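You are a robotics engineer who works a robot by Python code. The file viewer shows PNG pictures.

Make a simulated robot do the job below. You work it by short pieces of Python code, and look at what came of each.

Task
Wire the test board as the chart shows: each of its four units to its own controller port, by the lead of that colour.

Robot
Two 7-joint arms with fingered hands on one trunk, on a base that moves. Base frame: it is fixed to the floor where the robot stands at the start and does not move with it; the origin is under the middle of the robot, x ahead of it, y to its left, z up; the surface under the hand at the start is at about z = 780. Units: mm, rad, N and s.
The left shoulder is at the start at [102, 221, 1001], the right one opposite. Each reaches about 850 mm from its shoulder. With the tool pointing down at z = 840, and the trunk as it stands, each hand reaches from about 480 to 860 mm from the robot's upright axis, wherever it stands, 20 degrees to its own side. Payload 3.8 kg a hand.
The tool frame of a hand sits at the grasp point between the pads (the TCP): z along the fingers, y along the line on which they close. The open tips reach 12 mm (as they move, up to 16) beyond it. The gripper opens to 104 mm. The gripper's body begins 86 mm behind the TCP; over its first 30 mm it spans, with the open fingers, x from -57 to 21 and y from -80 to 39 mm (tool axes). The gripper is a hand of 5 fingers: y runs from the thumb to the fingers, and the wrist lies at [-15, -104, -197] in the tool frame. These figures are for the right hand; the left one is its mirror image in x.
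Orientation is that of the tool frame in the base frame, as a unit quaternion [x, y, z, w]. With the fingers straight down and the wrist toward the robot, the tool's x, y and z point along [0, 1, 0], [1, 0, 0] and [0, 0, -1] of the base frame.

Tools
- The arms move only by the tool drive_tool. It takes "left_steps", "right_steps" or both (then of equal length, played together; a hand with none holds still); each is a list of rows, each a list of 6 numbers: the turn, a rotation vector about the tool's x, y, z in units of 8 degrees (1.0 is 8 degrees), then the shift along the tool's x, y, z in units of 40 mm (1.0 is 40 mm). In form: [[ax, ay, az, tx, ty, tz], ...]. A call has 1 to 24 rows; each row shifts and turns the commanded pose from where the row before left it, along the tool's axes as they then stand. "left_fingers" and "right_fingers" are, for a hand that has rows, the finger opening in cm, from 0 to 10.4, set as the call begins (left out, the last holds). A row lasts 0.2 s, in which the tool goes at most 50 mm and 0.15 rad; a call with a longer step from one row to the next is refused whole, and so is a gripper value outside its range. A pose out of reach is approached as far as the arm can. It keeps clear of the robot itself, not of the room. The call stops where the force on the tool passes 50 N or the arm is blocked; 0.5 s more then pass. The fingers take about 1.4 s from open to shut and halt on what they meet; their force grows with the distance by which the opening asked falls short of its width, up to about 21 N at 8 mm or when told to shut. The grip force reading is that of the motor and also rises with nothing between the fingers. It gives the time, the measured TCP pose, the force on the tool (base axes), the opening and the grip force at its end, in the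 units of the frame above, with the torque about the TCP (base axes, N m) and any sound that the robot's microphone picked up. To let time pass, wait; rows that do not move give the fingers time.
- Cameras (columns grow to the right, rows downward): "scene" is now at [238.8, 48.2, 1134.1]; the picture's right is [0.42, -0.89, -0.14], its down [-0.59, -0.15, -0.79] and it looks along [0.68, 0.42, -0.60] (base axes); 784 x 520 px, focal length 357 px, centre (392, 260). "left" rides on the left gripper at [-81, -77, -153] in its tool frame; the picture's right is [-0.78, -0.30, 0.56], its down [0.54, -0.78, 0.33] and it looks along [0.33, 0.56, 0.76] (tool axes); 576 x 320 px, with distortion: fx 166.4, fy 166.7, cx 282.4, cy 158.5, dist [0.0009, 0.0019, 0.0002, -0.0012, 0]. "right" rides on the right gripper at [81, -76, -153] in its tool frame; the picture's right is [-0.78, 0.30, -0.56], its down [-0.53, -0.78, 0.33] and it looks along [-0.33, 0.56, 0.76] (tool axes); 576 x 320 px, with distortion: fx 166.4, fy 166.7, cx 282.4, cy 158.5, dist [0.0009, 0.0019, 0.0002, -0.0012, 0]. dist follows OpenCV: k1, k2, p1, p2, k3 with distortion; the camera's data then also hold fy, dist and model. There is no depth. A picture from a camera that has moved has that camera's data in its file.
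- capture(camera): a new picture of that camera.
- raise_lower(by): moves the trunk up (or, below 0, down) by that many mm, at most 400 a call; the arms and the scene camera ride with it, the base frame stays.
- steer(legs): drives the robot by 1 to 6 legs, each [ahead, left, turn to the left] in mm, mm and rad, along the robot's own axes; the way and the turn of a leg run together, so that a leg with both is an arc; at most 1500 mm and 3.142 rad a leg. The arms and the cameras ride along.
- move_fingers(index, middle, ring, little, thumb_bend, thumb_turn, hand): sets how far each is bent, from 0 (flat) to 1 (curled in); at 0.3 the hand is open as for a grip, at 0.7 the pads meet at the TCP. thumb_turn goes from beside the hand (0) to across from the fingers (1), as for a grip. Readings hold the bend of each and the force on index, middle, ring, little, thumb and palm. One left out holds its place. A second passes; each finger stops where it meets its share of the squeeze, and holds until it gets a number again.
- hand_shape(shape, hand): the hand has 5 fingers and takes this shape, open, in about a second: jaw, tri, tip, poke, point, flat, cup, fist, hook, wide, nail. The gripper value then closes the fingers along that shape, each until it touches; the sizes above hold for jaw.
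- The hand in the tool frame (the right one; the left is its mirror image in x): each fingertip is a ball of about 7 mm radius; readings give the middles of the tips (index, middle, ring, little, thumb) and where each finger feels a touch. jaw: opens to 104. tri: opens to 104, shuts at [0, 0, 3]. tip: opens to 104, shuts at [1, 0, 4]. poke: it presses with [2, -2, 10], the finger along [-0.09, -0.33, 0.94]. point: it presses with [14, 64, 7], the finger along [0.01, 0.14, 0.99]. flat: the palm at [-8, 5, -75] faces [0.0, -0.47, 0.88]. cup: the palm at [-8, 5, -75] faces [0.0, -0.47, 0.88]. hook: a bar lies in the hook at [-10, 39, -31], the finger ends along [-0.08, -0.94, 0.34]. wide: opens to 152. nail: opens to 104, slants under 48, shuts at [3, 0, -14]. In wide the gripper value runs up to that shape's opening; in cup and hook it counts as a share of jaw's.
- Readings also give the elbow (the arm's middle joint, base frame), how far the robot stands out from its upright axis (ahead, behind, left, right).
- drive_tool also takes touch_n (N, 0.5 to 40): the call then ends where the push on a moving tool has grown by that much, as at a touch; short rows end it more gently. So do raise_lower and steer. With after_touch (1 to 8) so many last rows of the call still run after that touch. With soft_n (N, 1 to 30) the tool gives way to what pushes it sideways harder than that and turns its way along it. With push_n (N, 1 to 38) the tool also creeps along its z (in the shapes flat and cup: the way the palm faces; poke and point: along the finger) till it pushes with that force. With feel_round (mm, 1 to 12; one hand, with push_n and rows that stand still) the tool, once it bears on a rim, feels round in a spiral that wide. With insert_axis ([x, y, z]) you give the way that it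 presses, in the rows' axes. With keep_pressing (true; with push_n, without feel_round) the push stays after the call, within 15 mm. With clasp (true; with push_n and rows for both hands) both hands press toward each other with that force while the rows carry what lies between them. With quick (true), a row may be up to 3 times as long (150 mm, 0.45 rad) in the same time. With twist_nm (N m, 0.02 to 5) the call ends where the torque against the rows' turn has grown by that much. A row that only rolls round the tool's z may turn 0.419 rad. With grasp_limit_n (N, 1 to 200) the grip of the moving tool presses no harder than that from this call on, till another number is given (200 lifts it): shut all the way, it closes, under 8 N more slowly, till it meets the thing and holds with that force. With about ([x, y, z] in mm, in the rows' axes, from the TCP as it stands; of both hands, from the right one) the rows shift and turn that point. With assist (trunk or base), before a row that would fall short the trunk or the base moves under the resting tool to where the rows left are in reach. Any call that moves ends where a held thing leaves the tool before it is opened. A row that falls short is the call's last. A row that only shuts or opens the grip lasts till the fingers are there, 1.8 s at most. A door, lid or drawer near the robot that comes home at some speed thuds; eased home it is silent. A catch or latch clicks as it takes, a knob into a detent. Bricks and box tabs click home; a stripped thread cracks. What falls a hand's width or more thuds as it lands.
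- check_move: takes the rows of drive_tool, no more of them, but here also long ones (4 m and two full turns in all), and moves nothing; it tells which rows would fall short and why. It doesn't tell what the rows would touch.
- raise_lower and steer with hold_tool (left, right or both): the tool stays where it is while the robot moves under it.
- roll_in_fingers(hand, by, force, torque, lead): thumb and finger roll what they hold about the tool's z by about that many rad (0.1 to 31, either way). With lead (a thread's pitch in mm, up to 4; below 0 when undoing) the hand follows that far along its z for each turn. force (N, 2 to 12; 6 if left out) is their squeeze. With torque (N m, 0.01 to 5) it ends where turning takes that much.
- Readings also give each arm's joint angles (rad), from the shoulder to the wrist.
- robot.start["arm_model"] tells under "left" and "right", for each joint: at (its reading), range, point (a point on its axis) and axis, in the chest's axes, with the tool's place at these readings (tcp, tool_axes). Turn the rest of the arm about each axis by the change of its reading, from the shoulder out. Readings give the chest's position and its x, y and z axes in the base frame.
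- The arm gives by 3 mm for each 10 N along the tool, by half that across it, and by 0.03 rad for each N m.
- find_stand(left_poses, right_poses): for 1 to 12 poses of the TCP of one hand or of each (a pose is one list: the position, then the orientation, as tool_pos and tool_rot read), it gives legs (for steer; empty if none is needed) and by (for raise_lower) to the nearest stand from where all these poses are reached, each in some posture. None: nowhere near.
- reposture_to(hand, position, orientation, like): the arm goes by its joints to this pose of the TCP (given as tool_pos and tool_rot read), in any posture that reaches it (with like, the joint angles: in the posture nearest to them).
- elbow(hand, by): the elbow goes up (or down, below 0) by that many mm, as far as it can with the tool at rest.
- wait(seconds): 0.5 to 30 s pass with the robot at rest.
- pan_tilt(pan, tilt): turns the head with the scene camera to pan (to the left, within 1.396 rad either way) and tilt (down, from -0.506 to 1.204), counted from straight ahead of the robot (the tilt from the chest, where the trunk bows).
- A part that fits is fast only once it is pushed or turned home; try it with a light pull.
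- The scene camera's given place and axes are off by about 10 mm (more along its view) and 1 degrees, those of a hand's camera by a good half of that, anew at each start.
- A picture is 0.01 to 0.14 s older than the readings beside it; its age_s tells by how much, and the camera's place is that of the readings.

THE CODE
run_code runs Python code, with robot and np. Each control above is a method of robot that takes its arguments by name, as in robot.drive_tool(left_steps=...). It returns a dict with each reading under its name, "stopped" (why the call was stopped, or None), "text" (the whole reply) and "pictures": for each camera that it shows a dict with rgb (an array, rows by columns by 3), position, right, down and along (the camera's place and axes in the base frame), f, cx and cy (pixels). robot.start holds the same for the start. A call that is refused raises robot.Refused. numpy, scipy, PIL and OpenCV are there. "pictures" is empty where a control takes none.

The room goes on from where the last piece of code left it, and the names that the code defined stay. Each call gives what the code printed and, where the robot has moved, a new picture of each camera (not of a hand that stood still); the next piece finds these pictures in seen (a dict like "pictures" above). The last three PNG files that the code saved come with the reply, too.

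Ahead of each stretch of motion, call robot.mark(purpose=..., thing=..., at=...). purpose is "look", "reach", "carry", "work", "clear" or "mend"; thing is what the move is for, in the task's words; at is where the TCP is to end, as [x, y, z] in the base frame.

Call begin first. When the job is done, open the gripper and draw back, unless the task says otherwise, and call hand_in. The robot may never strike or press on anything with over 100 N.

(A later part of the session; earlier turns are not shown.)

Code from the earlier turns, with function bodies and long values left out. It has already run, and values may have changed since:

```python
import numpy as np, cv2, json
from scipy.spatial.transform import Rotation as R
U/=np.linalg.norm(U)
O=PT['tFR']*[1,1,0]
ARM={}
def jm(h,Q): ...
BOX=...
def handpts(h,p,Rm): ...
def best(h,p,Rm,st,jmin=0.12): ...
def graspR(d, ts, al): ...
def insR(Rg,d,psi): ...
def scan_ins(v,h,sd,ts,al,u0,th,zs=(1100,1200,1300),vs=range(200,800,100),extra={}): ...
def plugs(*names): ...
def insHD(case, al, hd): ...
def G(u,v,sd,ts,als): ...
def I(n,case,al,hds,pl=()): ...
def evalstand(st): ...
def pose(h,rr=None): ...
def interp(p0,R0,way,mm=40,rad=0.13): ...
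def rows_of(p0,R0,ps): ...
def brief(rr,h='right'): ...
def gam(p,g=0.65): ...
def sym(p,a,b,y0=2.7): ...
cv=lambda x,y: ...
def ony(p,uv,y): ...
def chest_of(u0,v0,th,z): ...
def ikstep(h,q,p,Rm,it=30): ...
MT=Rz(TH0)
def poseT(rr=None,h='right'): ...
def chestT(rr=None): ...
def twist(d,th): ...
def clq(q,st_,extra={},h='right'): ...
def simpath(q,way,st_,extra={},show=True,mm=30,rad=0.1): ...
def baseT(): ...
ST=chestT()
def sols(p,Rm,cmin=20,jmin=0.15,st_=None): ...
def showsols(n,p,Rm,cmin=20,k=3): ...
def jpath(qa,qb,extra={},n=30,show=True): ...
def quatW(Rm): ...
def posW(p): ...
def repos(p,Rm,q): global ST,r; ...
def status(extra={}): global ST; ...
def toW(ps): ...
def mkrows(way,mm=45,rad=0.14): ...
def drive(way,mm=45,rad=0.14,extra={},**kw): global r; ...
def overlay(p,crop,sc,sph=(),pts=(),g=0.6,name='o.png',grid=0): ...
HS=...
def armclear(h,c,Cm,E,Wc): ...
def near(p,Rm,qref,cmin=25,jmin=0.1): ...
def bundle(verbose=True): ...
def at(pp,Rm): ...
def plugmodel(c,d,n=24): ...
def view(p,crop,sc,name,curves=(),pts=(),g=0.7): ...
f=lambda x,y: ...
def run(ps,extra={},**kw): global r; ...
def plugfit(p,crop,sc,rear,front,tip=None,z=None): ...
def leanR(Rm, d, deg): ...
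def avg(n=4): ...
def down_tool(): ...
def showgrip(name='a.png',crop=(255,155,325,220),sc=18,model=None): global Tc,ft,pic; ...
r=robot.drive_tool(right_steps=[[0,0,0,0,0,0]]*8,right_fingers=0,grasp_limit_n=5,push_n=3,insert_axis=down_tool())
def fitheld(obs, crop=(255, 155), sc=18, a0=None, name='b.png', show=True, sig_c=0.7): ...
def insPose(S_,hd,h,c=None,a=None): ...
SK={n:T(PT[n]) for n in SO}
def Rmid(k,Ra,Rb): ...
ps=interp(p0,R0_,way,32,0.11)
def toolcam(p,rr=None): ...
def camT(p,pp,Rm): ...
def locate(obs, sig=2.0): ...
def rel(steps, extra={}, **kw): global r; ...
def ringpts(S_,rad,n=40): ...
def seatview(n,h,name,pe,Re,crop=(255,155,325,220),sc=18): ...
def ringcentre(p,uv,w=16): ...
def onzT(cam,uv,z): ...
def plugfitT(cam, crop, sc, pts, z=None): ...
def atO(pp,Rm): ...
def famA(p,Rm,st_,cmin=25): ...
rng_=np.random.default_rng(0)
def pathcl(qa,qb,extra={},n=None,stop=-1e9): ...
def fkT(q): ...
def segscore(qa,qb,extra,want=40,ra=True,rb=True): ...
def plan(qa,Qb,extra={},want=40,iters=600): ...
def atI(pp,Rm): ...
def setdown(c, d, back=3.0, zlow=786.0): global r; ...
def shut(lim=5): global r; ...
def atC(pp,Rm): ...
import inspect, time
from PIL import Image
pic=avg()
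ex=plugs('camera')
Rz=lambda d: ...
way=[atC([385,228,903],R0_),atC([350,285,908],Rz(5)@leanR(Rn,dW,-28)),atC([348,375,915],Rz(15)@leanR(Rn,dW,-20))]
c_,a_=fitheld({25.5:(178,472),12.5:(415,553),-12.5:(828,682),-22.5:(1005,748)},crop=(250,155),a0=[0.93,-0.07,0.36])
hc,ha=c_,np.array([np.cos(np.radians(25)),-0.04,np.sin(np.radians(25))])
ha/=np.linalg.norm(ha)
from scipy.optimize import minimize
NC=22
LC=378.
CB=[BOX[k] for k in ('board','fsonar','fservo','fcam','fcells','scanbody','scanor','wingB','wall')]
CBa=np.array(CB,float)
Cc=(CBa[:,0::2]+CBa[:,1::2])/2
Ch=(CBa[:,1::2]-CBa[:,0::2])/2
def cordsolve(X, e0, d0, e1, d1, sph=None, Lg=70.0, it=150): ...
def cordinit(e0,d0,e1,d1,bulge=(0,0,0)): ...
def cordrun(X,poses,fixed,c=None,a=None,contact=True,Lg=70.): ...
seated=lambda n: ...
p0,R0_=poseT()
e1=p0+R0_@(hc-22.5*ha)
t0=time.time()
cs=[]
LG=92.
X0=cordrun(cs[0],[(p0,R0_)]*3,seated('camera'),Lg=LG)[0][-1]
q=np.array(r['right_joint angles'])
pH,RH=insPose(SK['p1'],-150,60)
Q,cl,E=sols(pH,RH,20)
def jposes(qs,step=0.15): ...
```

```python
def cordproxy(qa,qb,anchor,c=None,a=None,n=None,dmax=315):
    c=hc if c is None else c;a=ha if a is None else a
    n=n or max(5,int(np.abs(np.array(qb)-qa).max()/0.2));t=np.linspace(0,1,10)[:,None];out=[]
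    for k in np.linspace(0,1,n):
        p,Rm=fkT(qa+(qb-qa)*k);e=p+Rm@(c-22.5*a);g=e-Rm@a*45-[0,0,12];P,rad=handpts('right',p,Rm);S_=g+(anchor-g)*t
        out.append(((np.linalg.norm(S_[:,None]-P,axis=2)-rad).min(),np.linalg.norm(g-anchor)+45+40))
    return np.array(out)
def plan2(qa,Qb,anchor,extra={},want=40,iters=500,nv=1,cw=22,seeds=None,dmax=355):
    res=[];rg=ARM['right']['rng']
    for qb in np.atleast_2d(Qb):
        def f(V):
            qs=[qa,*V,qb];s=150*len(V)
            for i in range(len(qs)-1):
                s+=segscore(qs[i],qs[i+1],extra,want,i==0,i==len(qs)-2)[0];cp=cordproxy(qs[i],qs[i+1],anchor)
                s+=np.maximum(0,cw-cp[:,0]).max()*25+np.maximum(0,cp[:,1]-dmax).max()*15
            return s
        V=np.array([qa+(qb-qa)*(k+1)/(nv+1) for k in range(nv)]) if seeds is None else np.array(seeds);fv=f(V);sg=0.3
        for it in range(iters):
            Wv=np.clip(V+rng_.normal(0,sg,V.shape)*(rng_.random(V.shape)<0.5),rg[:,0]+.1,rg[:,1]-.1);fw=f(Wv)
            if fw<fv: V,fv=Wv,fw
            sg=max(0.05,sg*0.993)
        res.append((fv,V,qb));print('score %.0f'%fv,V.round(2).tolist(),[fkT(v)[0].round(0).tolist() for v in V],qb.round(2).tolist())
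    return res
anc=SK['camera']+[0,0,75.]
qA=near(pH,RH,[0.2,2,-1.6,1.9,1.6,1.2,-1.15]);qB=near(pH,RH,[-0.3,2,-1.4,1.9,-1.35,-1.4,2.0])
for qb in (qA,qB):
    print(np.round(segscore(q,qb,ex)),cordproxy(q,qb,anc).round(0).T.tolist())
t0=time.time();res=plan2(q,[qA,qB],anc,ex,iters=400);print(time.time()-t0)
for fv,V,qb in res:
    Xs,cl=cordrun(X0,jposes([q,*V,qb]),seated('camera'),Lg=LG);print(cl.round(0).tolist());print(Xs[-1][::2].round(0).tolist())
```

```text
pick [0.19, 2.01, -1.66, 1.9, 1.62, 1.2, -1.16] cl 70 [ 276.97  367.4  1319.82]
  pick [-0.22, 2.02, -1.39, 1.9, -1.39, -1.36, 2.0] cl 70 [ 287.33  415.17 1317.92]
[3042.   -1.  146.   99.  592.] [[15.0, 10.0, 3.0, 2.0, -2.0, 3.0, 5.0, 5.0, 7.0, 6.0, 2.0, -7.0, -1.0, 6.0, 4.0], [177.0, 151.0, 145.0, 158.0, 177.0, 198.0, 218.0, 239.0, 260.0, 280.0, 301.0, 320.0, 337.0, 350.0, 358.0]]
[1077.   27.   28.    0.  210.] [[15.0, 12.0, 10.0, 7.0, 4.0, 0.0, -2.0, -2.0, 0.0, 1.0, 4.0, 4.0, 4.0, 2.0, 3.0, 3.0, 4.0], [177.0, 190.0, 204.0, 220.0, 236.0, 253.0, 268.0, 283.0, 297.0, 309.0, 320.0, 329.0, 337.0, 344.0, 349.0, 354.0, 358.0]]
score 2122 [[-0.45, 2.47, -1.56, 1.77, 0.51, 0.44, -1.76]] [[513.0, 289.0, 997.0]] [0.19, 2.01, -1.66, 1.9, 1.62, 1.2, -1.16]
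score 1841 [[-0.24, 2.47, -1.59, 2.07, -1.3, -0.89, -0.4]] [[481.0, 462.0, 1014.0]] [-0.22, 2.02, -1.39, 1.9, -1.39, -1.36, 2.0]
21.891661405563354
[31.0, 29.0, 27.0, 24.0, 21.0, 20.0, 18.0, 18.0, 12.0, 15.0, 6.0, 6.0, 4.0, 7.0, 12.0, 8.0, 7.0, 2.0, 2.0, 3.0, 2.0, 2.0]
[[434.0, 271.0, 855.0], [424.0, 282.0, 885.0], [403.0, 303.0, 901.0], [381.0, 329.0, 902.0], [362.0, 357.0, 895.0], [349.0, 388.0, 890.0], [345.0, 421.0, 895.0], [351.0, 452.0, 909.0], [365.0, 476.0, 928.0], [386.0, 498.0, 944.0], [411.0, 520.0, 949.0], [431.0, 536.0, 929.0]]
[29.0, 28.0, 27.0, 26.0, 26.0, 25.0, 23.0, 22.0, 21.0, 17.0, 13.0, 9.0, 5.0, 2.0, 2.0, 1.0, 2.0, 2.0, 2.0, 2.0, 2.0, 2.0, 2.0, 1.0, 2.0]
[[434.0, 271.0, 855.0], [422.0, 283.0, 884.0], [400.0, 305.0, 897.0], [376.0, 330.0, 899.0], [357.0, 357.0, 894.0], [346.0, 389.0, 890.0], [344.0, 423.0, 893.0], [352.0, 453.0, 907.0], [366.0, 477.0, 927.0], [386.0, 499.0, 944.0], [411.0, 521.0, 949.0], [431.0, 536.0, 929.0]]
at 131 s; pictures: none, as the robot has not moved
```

```python
import matplotlib
matplotlib.use('Agg')
import matplotlib.pyplot as plt
def showcord(Xs,poses,name='a.png',idx=None,others=()):
    idx=idx if idx is not None else np.linspace(0,len(Xs)-1,6).astype(int)
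    fig,ax=plt.subplots(2,len(idx),figsize=(3.3*len(idx),7.2),squeeze=False)
    for k,i in enumerate(idx):
        P,rad=handpts('right',*poses[i])
        for a_,(ix,iy) in zip(ax[:,k],((1,0),(1,2))):
            for pp,rr in zip(P,rad): a_.add_patch(plt.Circle((pp[ix],pp[iy]),rr,alpha=.25))
            a_.plot(Xs[i][:,ix],Xs[i][:,iy],'g')
            for o_ in others: a_.plot(o_[:,ix],o_[:,iy],'k',lw=.7)
            for s_ in SK.values(): a_.plot(s_[ix],s_[iy],'k.')
            a_.set_aspect('equal');a_.set_xlim(760,80);a_.set_ylim((100,620) if iy==0 else (780,1330));a_.set_title(str(i))
    plt.tight_layout();plt.savefig(name,dpi=80);plt.close()
def dirv(deg): return np.array([np.cos(np.radians(deg)),np.sin(np.radians(deg)),0])
Rg=graspR(dirv(90),1,np.radians(22))
def rollway(P1,P2,P3,P4,Rg=Rg,ang=(0,-100,-195)):
    return [atC(P1,Rz(ang[0])@Rg),atC(P2,Rz(ang[1])@Rg),atC(P3,Rz(ang[2])@Rg),insPose(SK['p1']+P4,-150,0),insPose(SK['p1'],-150,60)]
way=rollway([370,330,1040],[380,300,1110],[400,340,1080],np.array([0,-70,150]))
simpath(q,way,ST,ex)
ps=interp(p0,R0_,way,35,0.2);Xs,cl=cordrun(X0,ps,seated('camera'),Lg=LG);print(cl.round(0).tolist());showcord(Xs,ps)
```

```text
Traceback (most recent call last):
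  File "code94", line 1, in <module>
    import matplotlib
ModuleNotFoundError: No module named 'matplotlib'
at 131 s; pictures: none, as the robot has not moved
```

```python
from PIL import ImageDraw
def showcord(Xs,poses,name='a.png',idx=None,others=(),vr=(760,80)):
    idx=idx if idx is not None else np.linspace(0,len(Xs)-1,8).astype(int);s=0.55;w=int((vr[0]-vr[1])*s);h=int(520*s)
    nc=min(4,len(idx));nr=(len(idx)+nc-1)//nc
    im=Image.new('RGB',(w*nc,2*h*nr),'white');d=ImageDraw.Draw(im,'RGBA')
    for k,i in enumerate(idx):
        P,rad=handpts('right',*poses[i])
        for row,(iy,top) in enumerate(((0,620),(2,1300))):
            ox,oy=(k%nc)*w,((k//nc)*2+row)*h;f=lambda X:(ox+(vr[0]-X[1])*s,oy+(top-X[iy])*s)
            d.rectangle([ox,oy,ox+w,oy+h],outline='black' if row else 'gray')
            for j,(pp,rr) in enumerate(zip(P,rad)):
                x,y=f(pp);d.ellipse([x-rr*s,y-rr*s,x+rr*s,y+rr*s],fill=(255,0,0,70) if j in(3,4,5) else (0,0,255,50))
            for o_ in others: d.line([f(x) for x in o_],fill='black')
            d.line([f(x) for x in Xs[i]],fill='green',width=2)
            for s_ in SK.values(): x,y=f(s_);d.ellipse([x-2,y-2,x+2,y+2],fill='black')
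            d.text((ox+4,oy+4),str(i),fill='black')
    im.save(name)
def dirv(deg): return np.array([np.cos(np.radians(deg)),np.sin(np.radians(deg)),0])
Rg=graspR(dirv(90),1,np.radians(22))
def rollway(P1,P2,P3,P4,Rg=Rg,ang=(0,-100,-195)):
    return [atC(P1,Rz(ang[0])@Rg),atC(P2,Rz(ang[1])@Rg),atC(P3,Rz(ang[2])@Rg),insPose(SK['p1']+P4,-150,0),insPose(SK['p1'],-150,60)]
way=rollway([370,330,1040],[380,300,1110],[400,340,1080],np.array([0,-70,150]))
simpath(q,way,ST,ex)
ps=interp(p0,R0_,way,35,0.2);Xs,cl=cordrun(X0,ps,seated('camera'),Lg=LG);print(cl.round(0).tolist());showcord(Xs,ps)
```

```text
-> [ 372.19  331.31 1027.4 ] q [-0.47, 2.48, -1.93, 2.23, -1.35, -1.28, -1.76] elbow [ 230.75  497.   1411.82] arm 73 (end 124) hand 73 ('chart', 20) err 0.0
   -> [ 380.91  297.62 1097.4 ] q [-1.12, 2.54, -1.84, 2.02, -1.83, -0.94, 0.51] elbow [ 243.35  601.22 1314.31] arm 125 (end 155) hand 109 ('chart', 4) err 110.4
   -> [ 397.55  339.3  1067.4 ] q [-1.12, 2.46, -1.55, 1.4, -2.49, -1.83, 2.81] elbow [ 257.36  585.95 1301.21] arm 31 (end 31) hand 31 ('wall', 20) err 113.0
   -> [440.29 473.81 994.25] q [-0.39, 2.24, -1.58, 1.99, -1.42, -1.68, 2.18] elbow [ 268.27  456.12 1365.04] arm 36 (end 93) hand 37 ('wall', 20) err 0.0
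   -> [440.29 543.81 904.25] q [-0.37, 2.03, -1.29, 1.9, -1.34, -1.42, 2.01] elbow [ 289.81  433.24 1315.12] arm 70 (end 70) hand 29 ('wingB', 2) err 0.0
[30.0, 30.0, 25.0, 21.0, 21.0, 22.0, 22.0, 23.0, 25.0, 26.0, 27.0, 28.0, 29.0, 30.0, 29.0, 29.0, 29.0, 29.0, 29.0, 29.0, 29.0, 29.0, 29.0, 35.0, 37.0, 40.0, 43.0, 44.0, 41.0, 39.0, 29.0, 28.0, 24.0, 23.0, 22.0]
at 131 s; pictures: a.png
```

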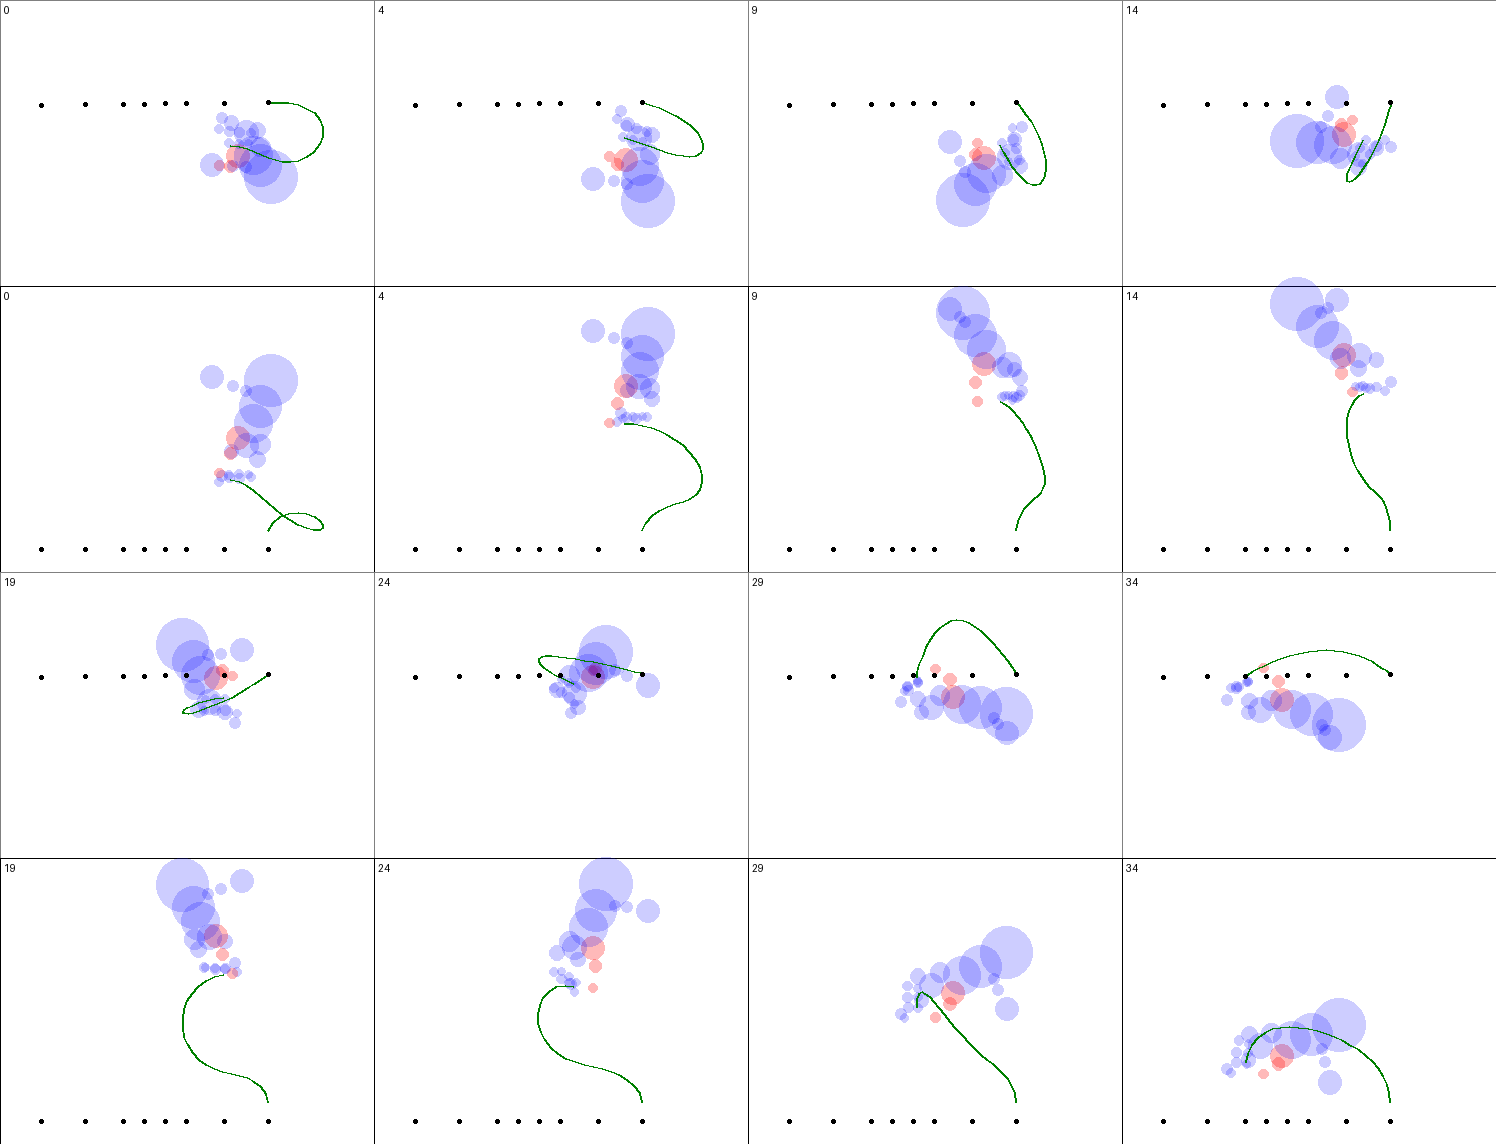

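```python
def trial(way,name='a.png',X=None,fixed=None,extra=None,show=True,q0=None,others=()):
    p0,R0_=poseT() if q0 is None else fkT(q0)
    qe=simpath(np.array(r['right_joint angles']) if q0 is None else q0,way,ST,ex if extra is None else extra)
    ps=interp(p0,R0_,way,35,0.2);Xs,cl=cordrun(X0 if X is None else X,ps,seated('camera') if fixed is None else fixed,Lg=LG);print(cl.round(0).tolist())
    if show: showcord(Xs,ps,name,others=others)
    return Xs,qe
way=[atC([390,310,985],Rz(-40)@R0_),atC([410,270,1020],Rz(-125)@R0_),atC([420,320,1025],Rz(-205)@R0_),insPose(SK['p1']+[0,-70,150],-150,0),insPose(SK['p1'],-150,60)]
Xs,qe=trial(way)
```

```text
Traceback (most recent call last):
  File "code96", line 8, in <module>
    Xs,qe=trial(way)
          ~~~~~^^^^^
  File "code96", line 2, in trial
    p0,R0_=poseT() if q0 is None else fkT(q0)
           ~~~~~^^
  File "code18", line 14, in poseT
    p,Rm=pose(h,rr);return T(p),MT.T@Rm
                           ~^^^
  File "code5", line 48, in T
    def T(X): return np.array([(X-O)@U,(X-O)@V,X[2]])
                                       ~~~~~^~
ValueError: matmul: Input operand 1 has a mismatch in its core dimension 0, with gufunc signature (n?,k),(k,m?)->(n?,m?) (size 1 is different from 3)
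at 131 s; pictures: none, as the robot has not moved
```

```python
V=MT[:,1].copy();print(U,V,O,MT,poseT()[0])
import types,builtins
used={}
for n,f in list(globals().items()):
    if isinstance(f,types.FunctionType) and f.__globals__ is globals():
        def names(co):
            s=set(co.co_names)
            for c in co.co_consts:
                if isinstance(c,types.CodeType): s|=names(c)
            return s
        for g in names(f.__code__):
            if g in globals() and not isinstance(globals()[g],(types.FunctionType,types.ModuleType,type)) or g=='Rz': used.setdefault(g,[]).append(n)
print({k:v[:4] for k,v in used.items()})
```

```text
[0.98 0.19 0.  ] [-0.19  0.98  0.  ] [423.47 -12.84   0.  ] [[ 0.98 -0.19  0.  ]
 [ 0.19  0.98  0.  ]
 [ 0.    0.    1.  ]] [344.43 377.1  904.  ]
{'OBS': ['add', 'bundle'], 'TIPS': ['bundle'], 'PT': ['bundle'], 'OLD': ['bundle'], 'Rz': ['bundle', 'chest_of', 'insR', 'twist'], 'SO': ['bundle', 'plugs', 'I'], 'U': ['bundle', 'T', 'W'], 'V': ['bundle', 'T', 'W'], 'ZP': ['bundle'], 'CAM': ['bundle', 'C', 'toolcam'], 'O': ['T', 'W'], 'ARM': ['fk', 'ikall', 'jm', 'ikstep'], 'RT0': ['ikall'], 'WT': ['ikall'], 'FA': ['ikall'], 'EL': ['ikall'], 'SG': ['ikall', 'handpts', 'armclear'], 'dg': ['ikall'], 'q4g': ['ikall'], 'BOX': ['dist'], 'HS': ['handpts', 'pathcl'], 'PL': ['scan_grasp'], 'TASK': ['evalstand'], 'r': ['pose', 'chestT', 'baseT', 'repos'], 'MT': ['poseT', 'chestT', 'quatW', 'status'], 'TH0': ['baseT'], 'ST': ['sols', 'jpath', 'status', 'f'], 'robot': ['repos', 'drive', 'run', 'avg'], 'PP': ['at', 'run'], 'PM': ['plugmodel'], 'ZT': ['plugfit', 'plugfitT'], 'Mc': ['toolcam'], 'ft': ['showgrip', 'fitheld'], 'pic': ['showgrip', 'locate', 'seatview'], 'Tc': ['showgrip', 'fitheld'], 'c_': ['fitheld', 'ringpts'], 'ha': ['insPose',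 'rel', 'cordrun', 'cordproxy'], 'hc': ['insPose', 'rel', 'atC', 'cordrun'], 'SK': ['locate', 'seatview', 'seated', 'showcord'], 'PO': ['atO'], 'rng_': ['plan', 'plan2'], 'IT': ['atI'], 'Cc': ['cordsolve'], 'Ch': ['cordsolve'], 'NC': ['cordsolve', 'cordinit', 'cordrun'], 'LC': ['cordsolve'], 'LG': ['trial'], 'ex': ['trial'], 'X0': ['trial']}
at 131 s; pictures: none, as the robot has not moved
```

```python
Rzd=lambda d:R.from_rotvec([0,0,np.radians(d)]).as_matrix()
p0,R0_=poseT()
way=[atC([390,310,985],Rzd(-40)@R0_),atC([410,270,1020],Rzd(-125)@R0_),atC([420,320,1025],Rzd(-205)@R0_),insPose(SK['p1']+[0,-70,150],-150,0),insPose(SK['p1'],-150,60)]
Xs,qe=trial(way)
```

```text
   -> [389.61 313.15 972.55] q [-0.52, 2.4, -1.78, 2.16, -1.34, -0.94, -1.0] elbow [ 247.11  496.41 1391.  ] arm 69 (end 105) hand 69 ('chart', 20) err 0.0
   -> [ 413.1   270.66 1007.55] q [-0.38, 2.54, -1.58, 2.03, -2.83, -0.3, 2.08] elbow [ 219.22  496.56 1424.61] arm 105 (end 165) hand 94 ('rib1', 12) err 38.1
   -> [ 421.19  317.06 1012.55] q [-1.12, 2.51, -1.51, 1.6, -2.32, -1.45, 2.97] elbow [ 249.52  597.9  1303.22] arm 67 (end 70) hand 68 ('wall', 20) err 64.6
   -> [440.29 473.81 994.25] q [-0.4, 2.24, -1.57, 1.99, -1.42, -1.68, 2.18] elbow [ 268.58  457.41 1364.37] arm 71 (end 93) hand 71 ('wall', 20) err 11.7
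   -> [440.29 543.81 904.25] q [-0.38, 2.03, -1.29, 1.9, -1.34, -1.42, 2.01] elbow [ 289.94  434.42 1314.89] arm 70 (end 70) hand 29 ('wingB', 2) err 0.0
[29.0, 27.0, 24.0, 23.0, 21.0, 19.0, 19.0, 19.0, 18.0, 18.0, 18.0, 16.0, 15.0, 17.0, 16.0, 15.0, 16.0, 18.0, 17.0, 16.0, 23.0, 25.0, 31.0, 35.0, 41.0, 44.0, 41.0, 36.0, 31.0, 26.0, 24.0, 22.0]
at 131 s; pictures: a.png
```

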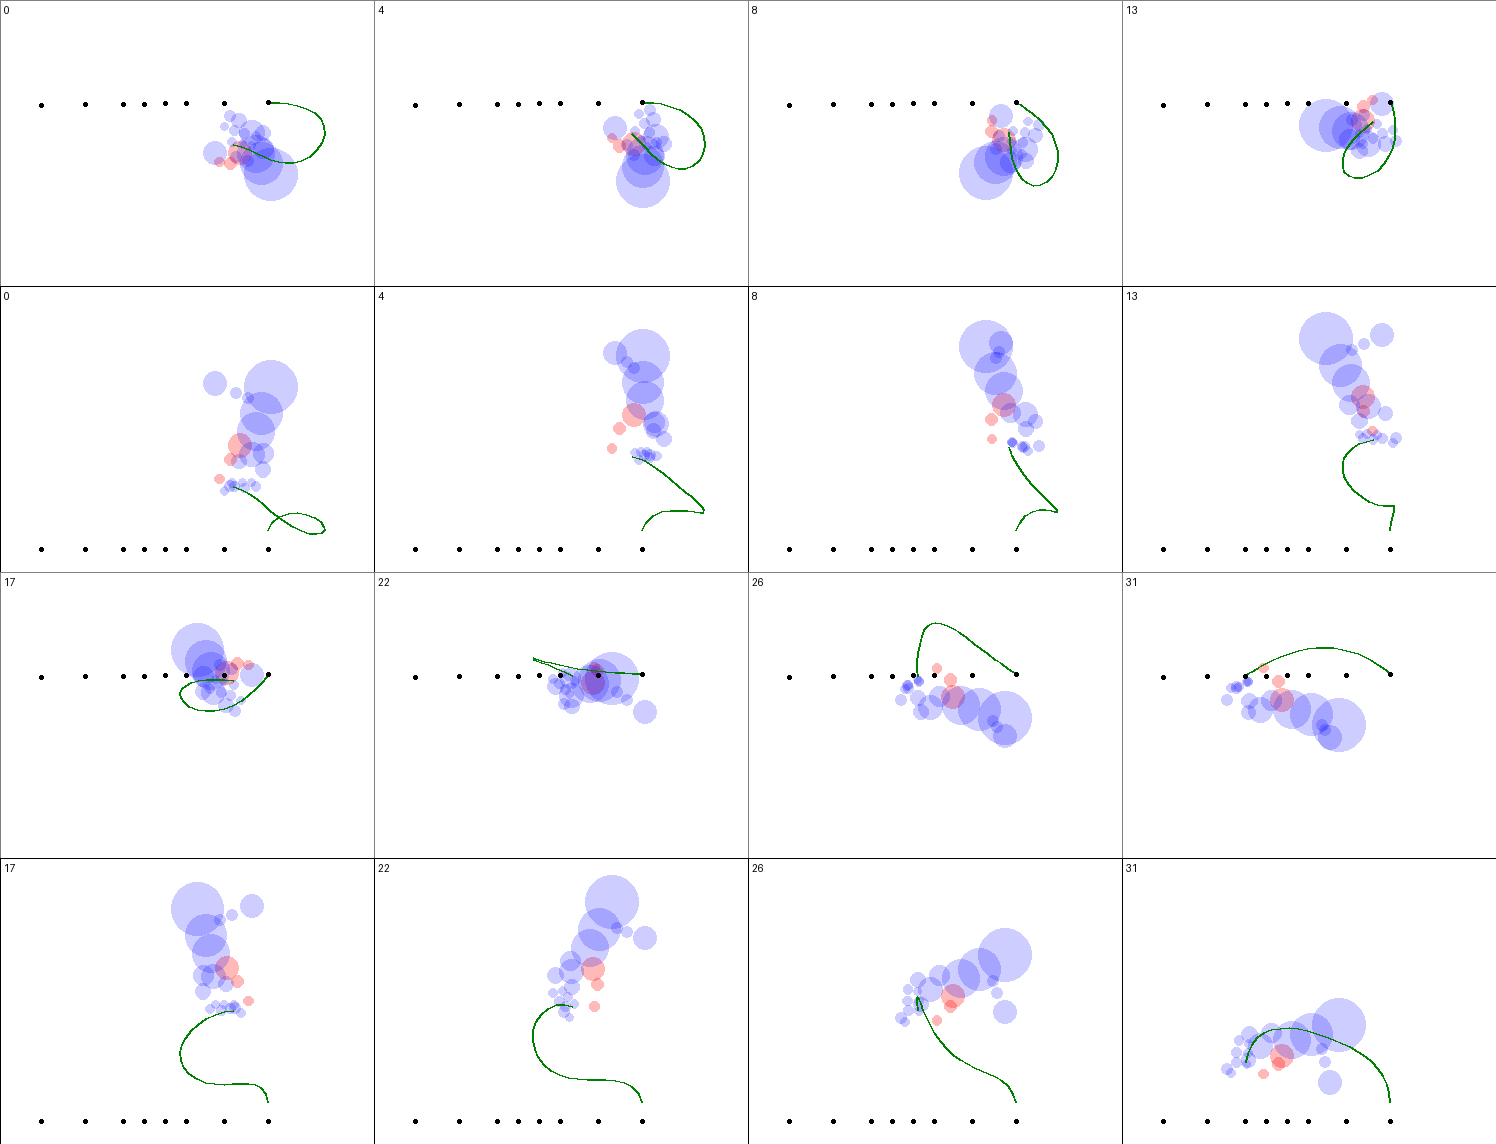

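```python
Rz=lambda t:R.from_rotvec([0,0,t]).as_matrix()
for P3,an in (([410,290,1005],-205),([430,330,1010],-215)):
    w3=atC(P3,Rzd(an)@R0_)
    try: q3=near(*w3,[-0.2,2.3,-1.6,1.9,1.6,1.0,-1.2],jmin=0.1)
    except Exception as e: print('none');continue
    print(np.round(segscore(q,q3,ex)));jpath(q,q3,ex)
    way=[insPose(SK['p1']+[0,-70,150],-150,0),insPose(SK['p1'],-150,60)]
    simpath(q3,way,ST,ex)
    ps=jposes([q,q3])+interp(*w3,way,35,0.2);Xs,cl=cordrun(X0,ps,seated('camera'),Lg=LG);print(cl.round(0).tolist());showcord(Xs,ps,'a%d.png'%-an)
```

```text
pick [-1.0, 2.42, -1.44, 1.55, 0.67, 1.33, -0.03] cl 65 [ 261.83  566.98 1317.04]
[1284.   32.  159.    3.  495.]
  jpath arm 65 hand 32 ('pl_camera', 0) tcp [[343.0, 377.0, 904.0], [446.0, 260.0, 921.0], [482.0, 168.0, 979.0], [461.0, 141.0, 1018.0], [426.0, 191.0, 1012.0]]
   -> [440.29 473.81 994.25] q [-0.0, 2.26, -1.75, 1.99, 1.55, 1.46, -0.98] elbow [ 249.93  395.85 1386.94] arm 72 (end 93) hand 72 ('wall', 20) err 0.0
   -> [440.29 543.81 904.25] q [0.04, 2.01, -1.56, 1.9, 1.67, 1.25, -1.16] elbow [ 281.42  384.33 1320.19] arm 70 (end 70) hand 29 ('wingB', 2) err 0.0
[30.0, 29.0, 26.0, 23.0, 23.0, 23.0, 24.0, 20.0, 20.0, 17.0, 16.0, 14.0, 14.0, 15.0, 7.0, 19.0, 14.0, 17.0, 21.0, 25.0, 30.0, 37.0, 45.0, 43.0, 36.0, 34.0, 28.0, 26.0, 23.0]
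  pick [-1.02, 2.4, -1.41, 1.41, 0.72, 1.48, 0.21] cl 33 [ 265.4   565.33 1309.16]
[1699.   32.  194.    3.  538.]
  jpath arm 33 hand 34 ('wall', 20) tcp [[343.0, 377.0, 904.0], [458.0, 255.0, 924.0], [501.0, 165.0, 988.0], [482.0, 147.0, 1025.0], [448.0, 214.0, 1014.0]]
   -> [440.29 473.81 994.25] q [-0.06, 2.25, -1.72, 1.99, 1.58, 1.49, -0.98] elbow [ 253.06  404.69 1384.79] arm 43 (end 93) hand 44 ('wall', 20) err 0.0
   -> [440.29 543.81 904.25] q [-0.02, 2.01, -1.52, 1.9, 1.69, 1.28, -1.15] elbow [ 282.92  390.98 1320.01] arm 70 (end 70) hand 29 ('wingB', 2) err 0.0
[30.0, 28.0, 27.0, 24.0, 21.0, 21.0, 21.0, 20.0, 18.0, 16.0, 14.0, 13.0, 12.0, 10.0, 5.0, 16.0, 14.0, 19.0, 21.0, 26.0, 32.0, 37.0, 42.0, 42.0, 38.0, 32.0, 30.0, 26.0, 24.0, 22.0]
at 131 s; pictures: a205.png, a215.png
```

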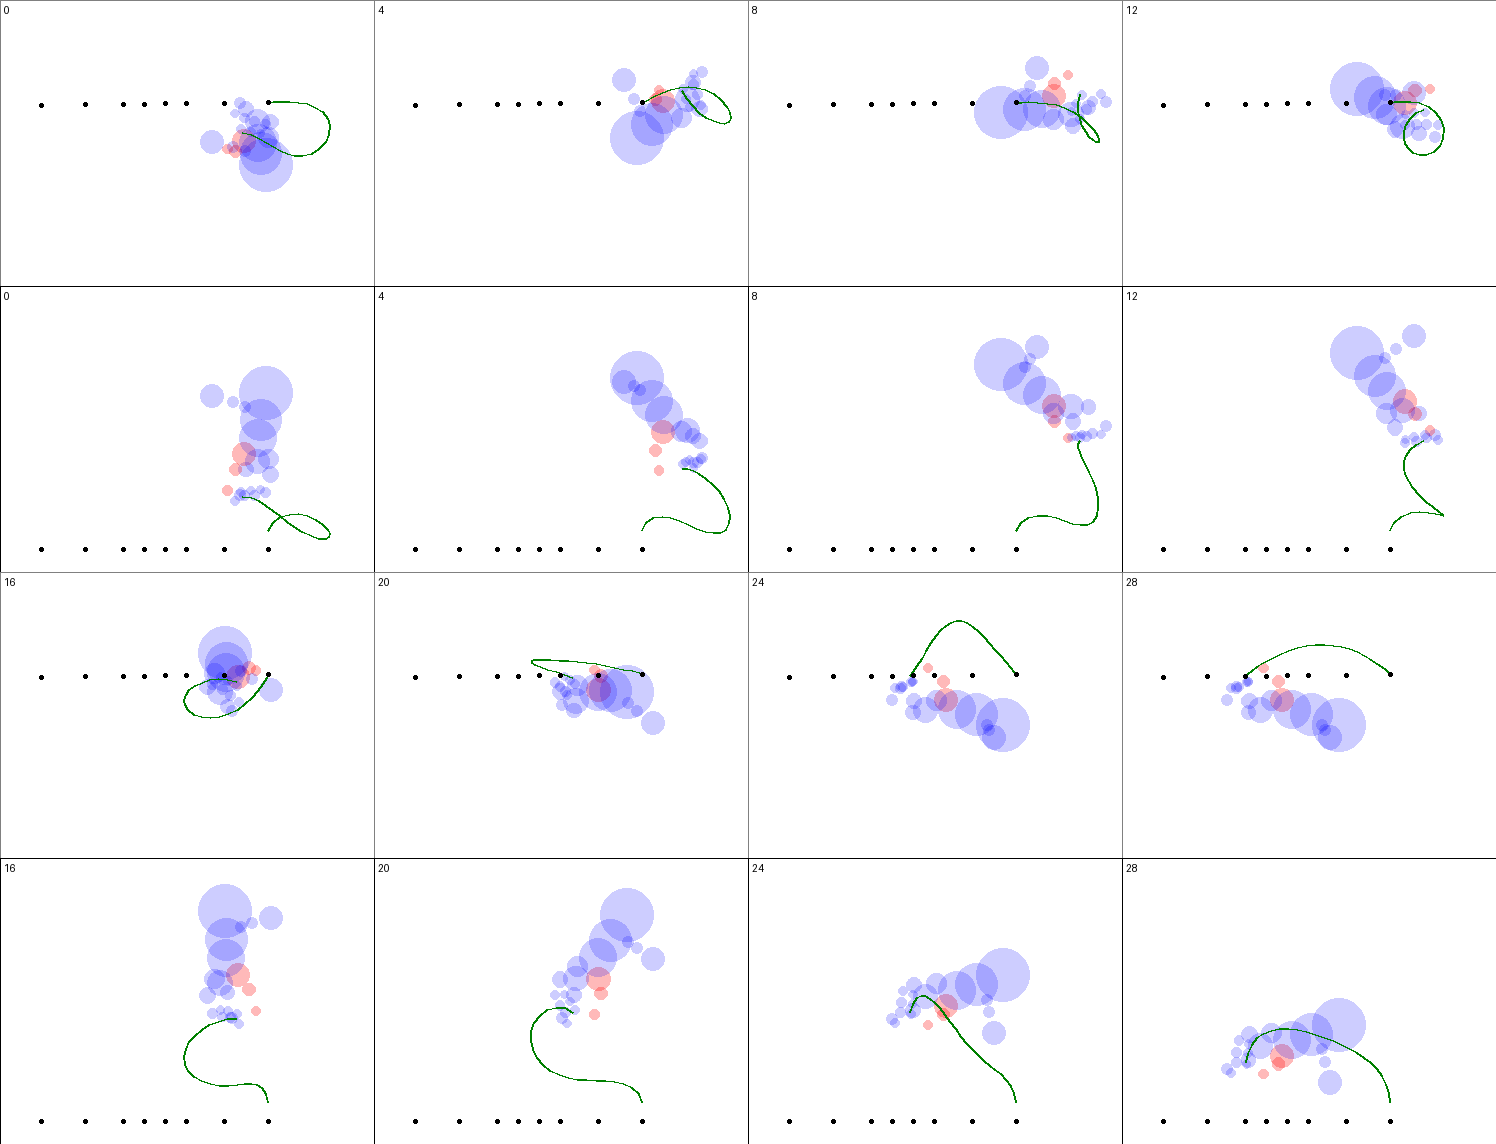

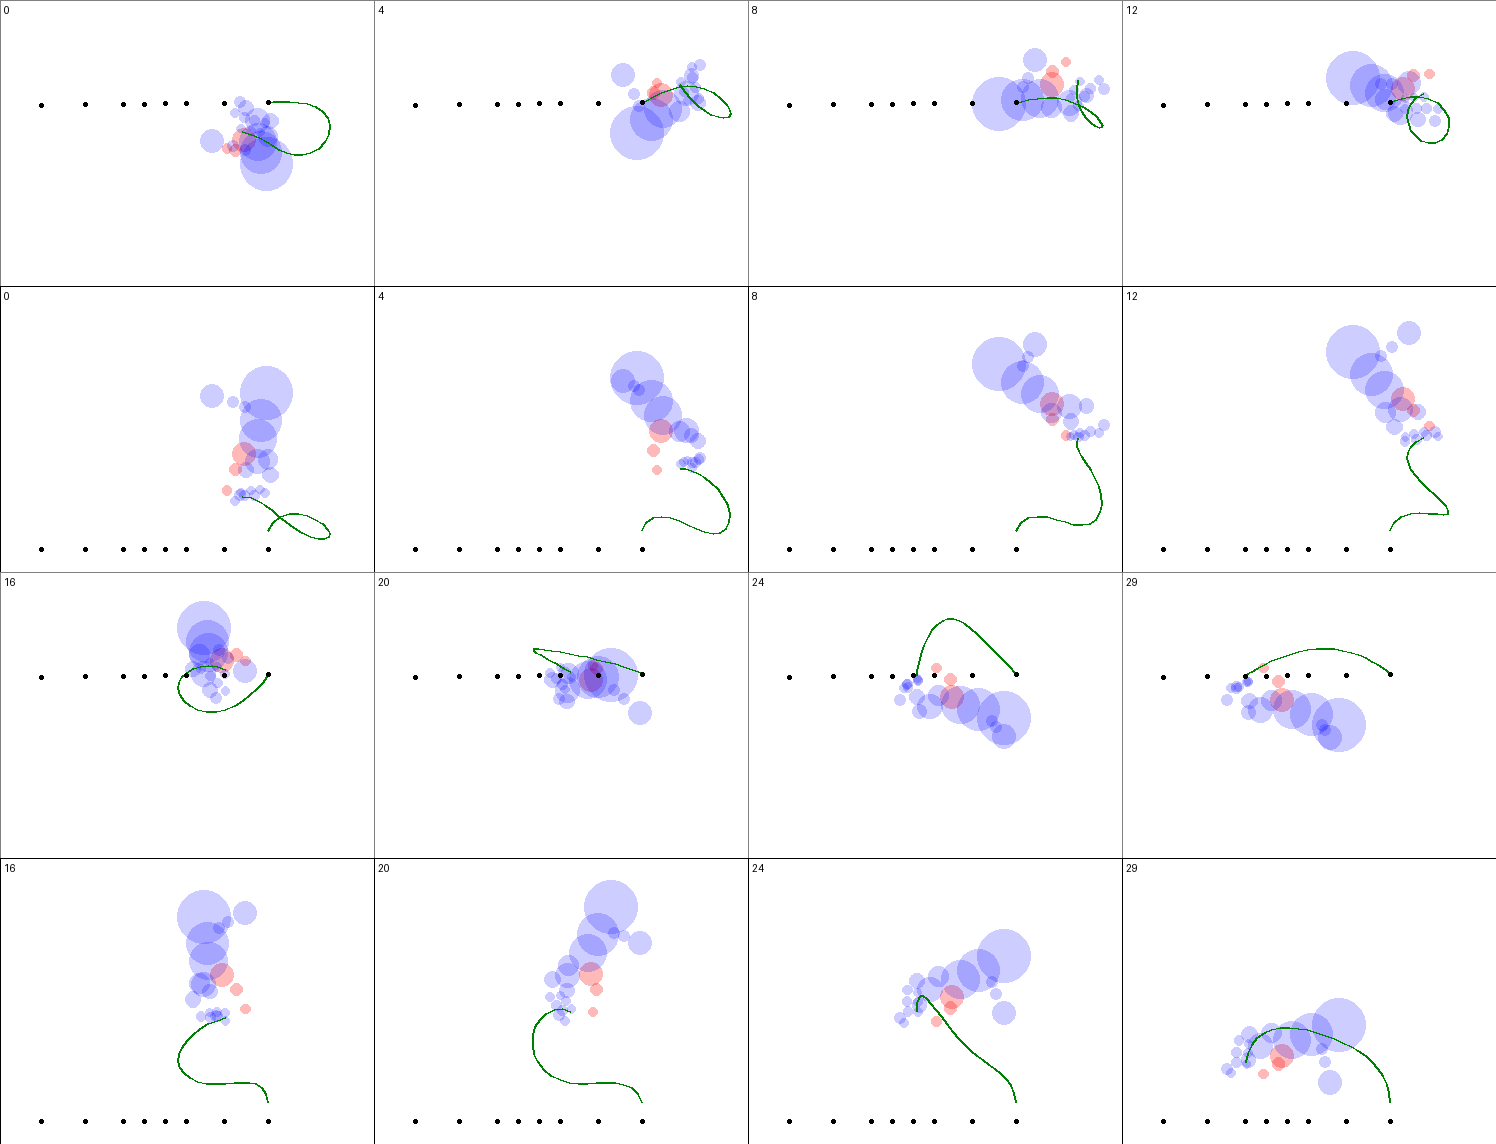

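```python
w1=atC([365,340,975],Rzd(-25)@R0_);q1=simpath(q,[w1],ST,ex)
wa=atC([410,290,1005],Rzd(-205)@R0_);wb=insPose(SK['p1']+[0,-70,150],-150,0)
mid=interp(*wa,[wb],1000,0.01);w3=mid[len(mid)//3];w3=(w3[0]+[-15,-10,5],w3[1])
q3=near(*w3,[-0.4,2.3,-1.6,1.9,1.2,1.2,-0.6],jmin=0.12)
print(np.round(segscore(q1,q3,ex)));jpath(q1,q3,ex)
way=[insPose(SK['p1']+[0,-70,150],-150,0),insPose(SK['p1'],-150,60)]
simpath(q3,way,ST,ex)
ps=interp(p0,R0_,[w1],35,.2)+jposes([q1,q3])+interp(*w3,way,35,0.2);Xs,cl=cordrun(X0,ps,seated('camera'),Lg=LG);print(cl.round(0).tolist());showcord(Xs,ps,'a.png')
```

```text
-> [363.81 342.94 962.55] q [-0.51, 2.4, -1.75, 2.2, -1.38, -1.02, -1.24] elbow [ 247.14  495.72 1391.16] arm 69 (end 92) hand 69 ('chart', 20) err 0.0
  pick [1.67, 0.68, 1.58, 1.8, 1.51, 1.85, -0.51] cl 77 [ 261.33  599.52 1230.14]
[12138.   -18.   778.   104.  2627.]
  jpath arm -11 hand -14 ('scanbody', 12) tcp [[364.0, 343.0, 963.0], [356.0, 670.0, 870.0], [221.0, 941.0, 1224.0], [126.0, 596.0, 1667.0], [269.0, 111.0, 1387.0]]
   -> [440.29 473.81 994.25] q [2.21, 0.86, 1.8, 1.99, 1.98, 1.98, -0.87] elbow [ 279.07  531.17 1308.4 ] arm 86 (end 93) hand 92 ('chart', 17) err 0.0
   -> [440.29 543.81 904.25] q [2.17, 0.96, 2.16, 1.9, 2.05, 1.7, -1.02] elbow [ 289.18  518.8  1283.71] arm 70 (end 70) hand 29 ('wingB', 2) err 0.0
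[29.0, 26.0, 25.0, 23.0, 21.0, 14.0, 3.0, 3.0, 0.0, -0.0, 2.0, 11.0, 2.0, -3.0, -4.0, -0.0, 20.0, 26.0, 35.0, 39.0, 41.0, 32.0, 28.0, 19.0, 19.0, 23.0, 18.0, 20.0, 28.0, 29.0, 44.0, 44.0, 41.0, 29.0, 25.0, 24.0]
at 131 s; pictures: a.png
```

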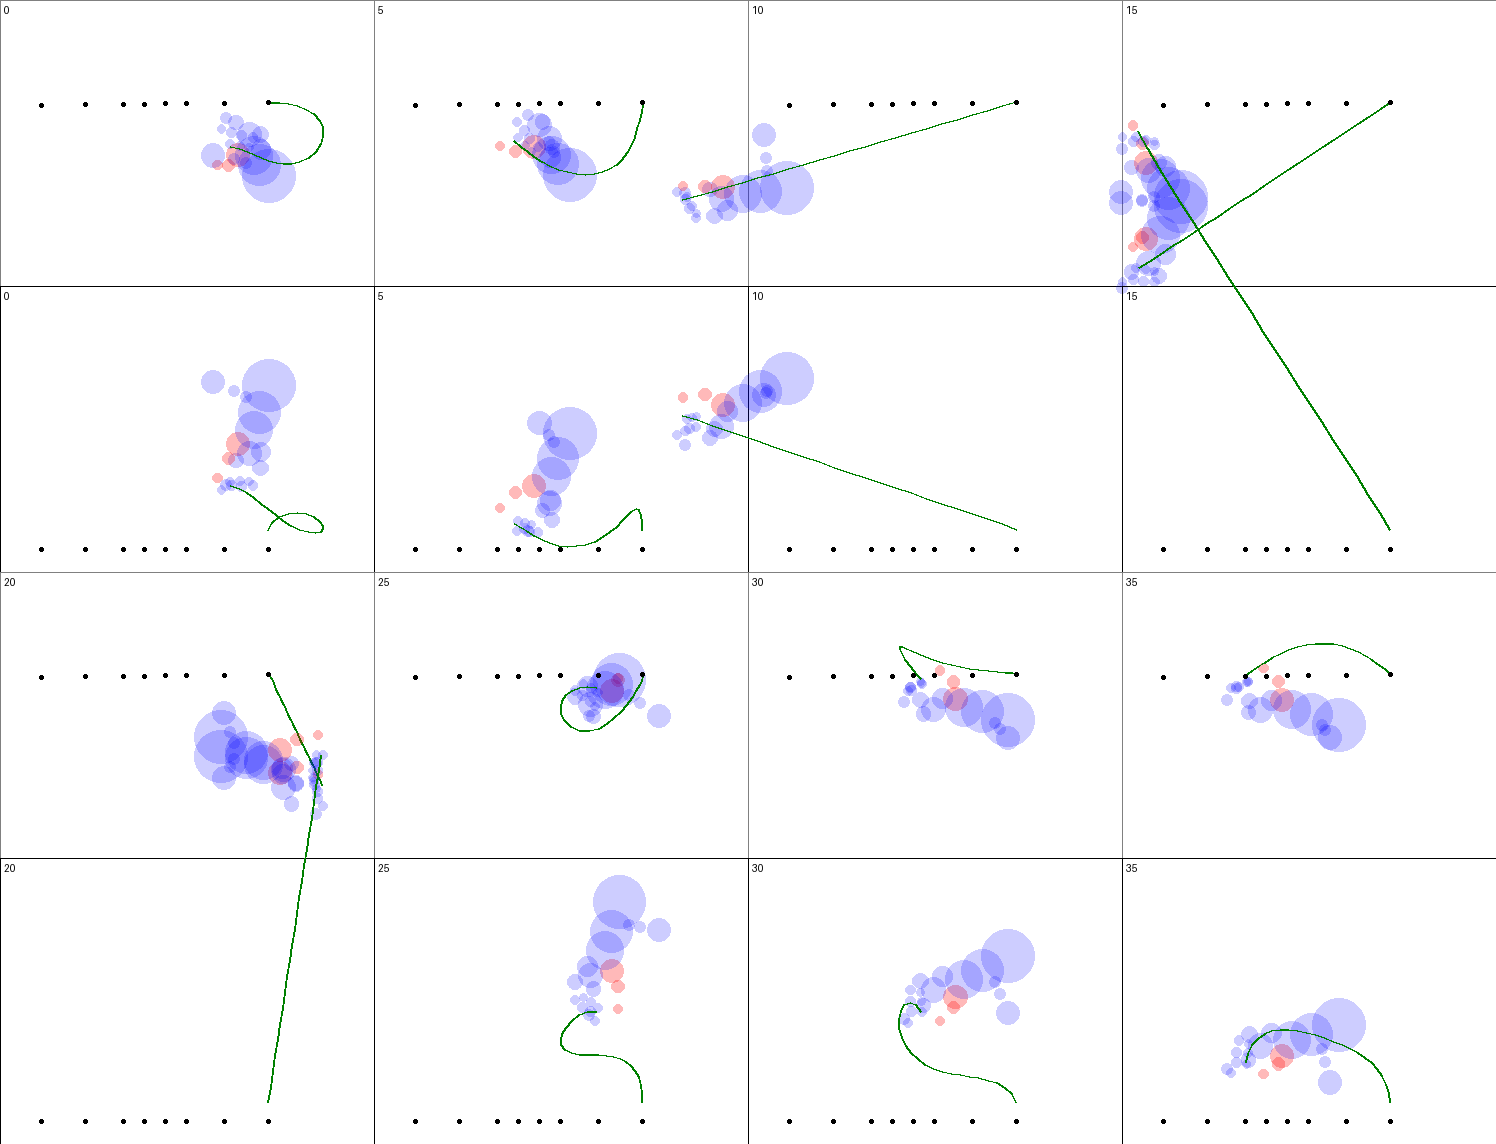

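```python
for dz,dv in ((-25,0),(-20,-30),(-35,20)):
    w3=mid[len(mid)//3];w3=(w3[0]+[0,dv,dz],w3[1])
    q3=near(*w3,[-0.4,2.3,-1.6,1.9,1.2,1.2,-0.6],jmin=0.15)
    if q3[2]>0: continue
    print(w3[0],np.round(segscore(q1,q3,ex)));jpath(q1,q3,ex)
    simpath(q3,way,ST,ex)
    ps=interp(p0,R0_,[w1],35,.2)+jposes([q1,q3])+interp(*w3,way,35,0.2);Xs,cl=cordrun(X0,ps,seated('camera'),Lg=LG);print(cl.round(0).tolist());showcord(Xs,ps,'a%d.png'%-dz)
```

```text
pick [-0.64, 2.41, -1.55, 1.74, 0.97, 1.23, -0.28] cl 113 [ 251.63  521.62 1374.09]
[420.95 349.69 968.12] [1517.   86.  212.    0.  483.]
  jpath arm 92 hand 86 ('chart', 16) tcp [[364.0, 343.0, 963.0], [447.0, 235.0, 982.0], [454.0, 157.0, 1012.0], [418.0, 151.0, 1005.0], [400.0, 233.0, 973.0]]
   -> [440.29 473.81 994.25] q [-0.0, 2.26, -1.75, 1.99, 1.55, 1.46, -0.98] elbow [ 249.76  395.39 1387.04] arm 93 (end 93) hand 93 ('chart', 20) err 0.0
   -> [440.29 543.81 904.25] q [0.05, 2.01, -1.56, 1.9, 1.67, 1.25, -1.16] elbow [ 281.34  383.98 1320.19] arm 70 (end 70) hand 29 ('wingB', 2) err 0.0
[29.0, 26.0, 25.0, 23.0, 22.0, 20.0, 17.0, 16.0, 17.0, 16.0, 15.0, 13.0, 11.0, 9.0, 6.0, 6.0, 9.0, 15.0, 22.0, 22.0, 30.0, 38.0, 40.0, 43.0, 36.0, 33.0, 27.0, 26.0, 23.0]
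  pick [-0.66, 2.36, -1.62, 1.7, 0.99, 1.3, -0.34] cl 113 [ 260.63  513.02 1363.08]
[420.95 319.69 973.12] [1463.   82.  204.    0.  500.]
  jpath arm 92 hand 82 ('rib1', 1) tcp [[364.0, 343.0, 963.0], [445.0, 222.0, 984.0], [445.0, 136.0, 1017.0], [405.0, 128.0, 1012.0], [391.0, 208.0, 979.0]]
   -> [440.29 473.81 994.25] q [-0.07, 2.25, -1.72, 1.99, 1.58, 1.5, -0.98] elbow [ 253.72  406.59 1384.28] arm 93 (end 93) hand 93 ('chart', 20) err 0.0
   -> [440.29 543.81 904.25] q [-0.03, 2.01, -1.51, 1.9, 1.69, 1.28, -1.15] elbow [ 283.23  392.42 1319.95] arm 70 (end 70) hand 29 ('wingB', 2) err 0.0
[29.0, 26.0, 25.0, 23.0, 22.0, 21.0, 19.0, 20.0, 23.0, 21.0, 21.0, 16.0, 14.0, 12.0, 9.0, 6.0, 6.0, 12.0, 19.0, 18.0, 25.0, 27.0, 40.0, 45.0, 41.0, 36.0, 29.0, 25.0, 23.0]
  pick [-0.16, 2.41, -1.54, 1.76, 0.53, 0.96, 0.03] cl 113 [ 231.95  439.56 1416.91]
[420.95 369.69 958.12] [955.  69. 171.   8. 379.]
  jpath arm 92 hand 69 ('pl_camera', 0) tcp [[364.0, 343.0, 963.0], [450.0, 276.0, 970.0], [479.0, 220.0, 982.0], [461.0, 209.0, 972.0], [432.0, 270.0, 952.0]]
   -> [440.29 473.81 994.25] q [0.84, 2.46, -2.01, 1.99, 1.05, 0.92, -0.81] elbow [ 173.19  246.73 1365.67] arm 93 (end 93) hand 93 ('chart', 20) err 0.0
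   -> [440.29 543.81 904.25] q [1.09, 2.18, -2.16, 1.9, 1.23, 0.78, -1.09] elbow [ 226.94  257.15 1286.  ] arm 70 (end 70) hand 29 ('wingB', 2) err 0.0
[29.0, 26.0, 25.0, 23.0, 21.0, 19.0, 15.0, 12.0, 9.0, 8.0, 9.0, 11.0, 14.0, 13.0, 13.0, 16.0, 20.0, 28.0, 30.0, 35.0, 44.0, 43.0, 35.0, 32.0, 26.0, 25.0, 23.0]
at 131 s; pictures: a25.png, a20.png, a35.png
```

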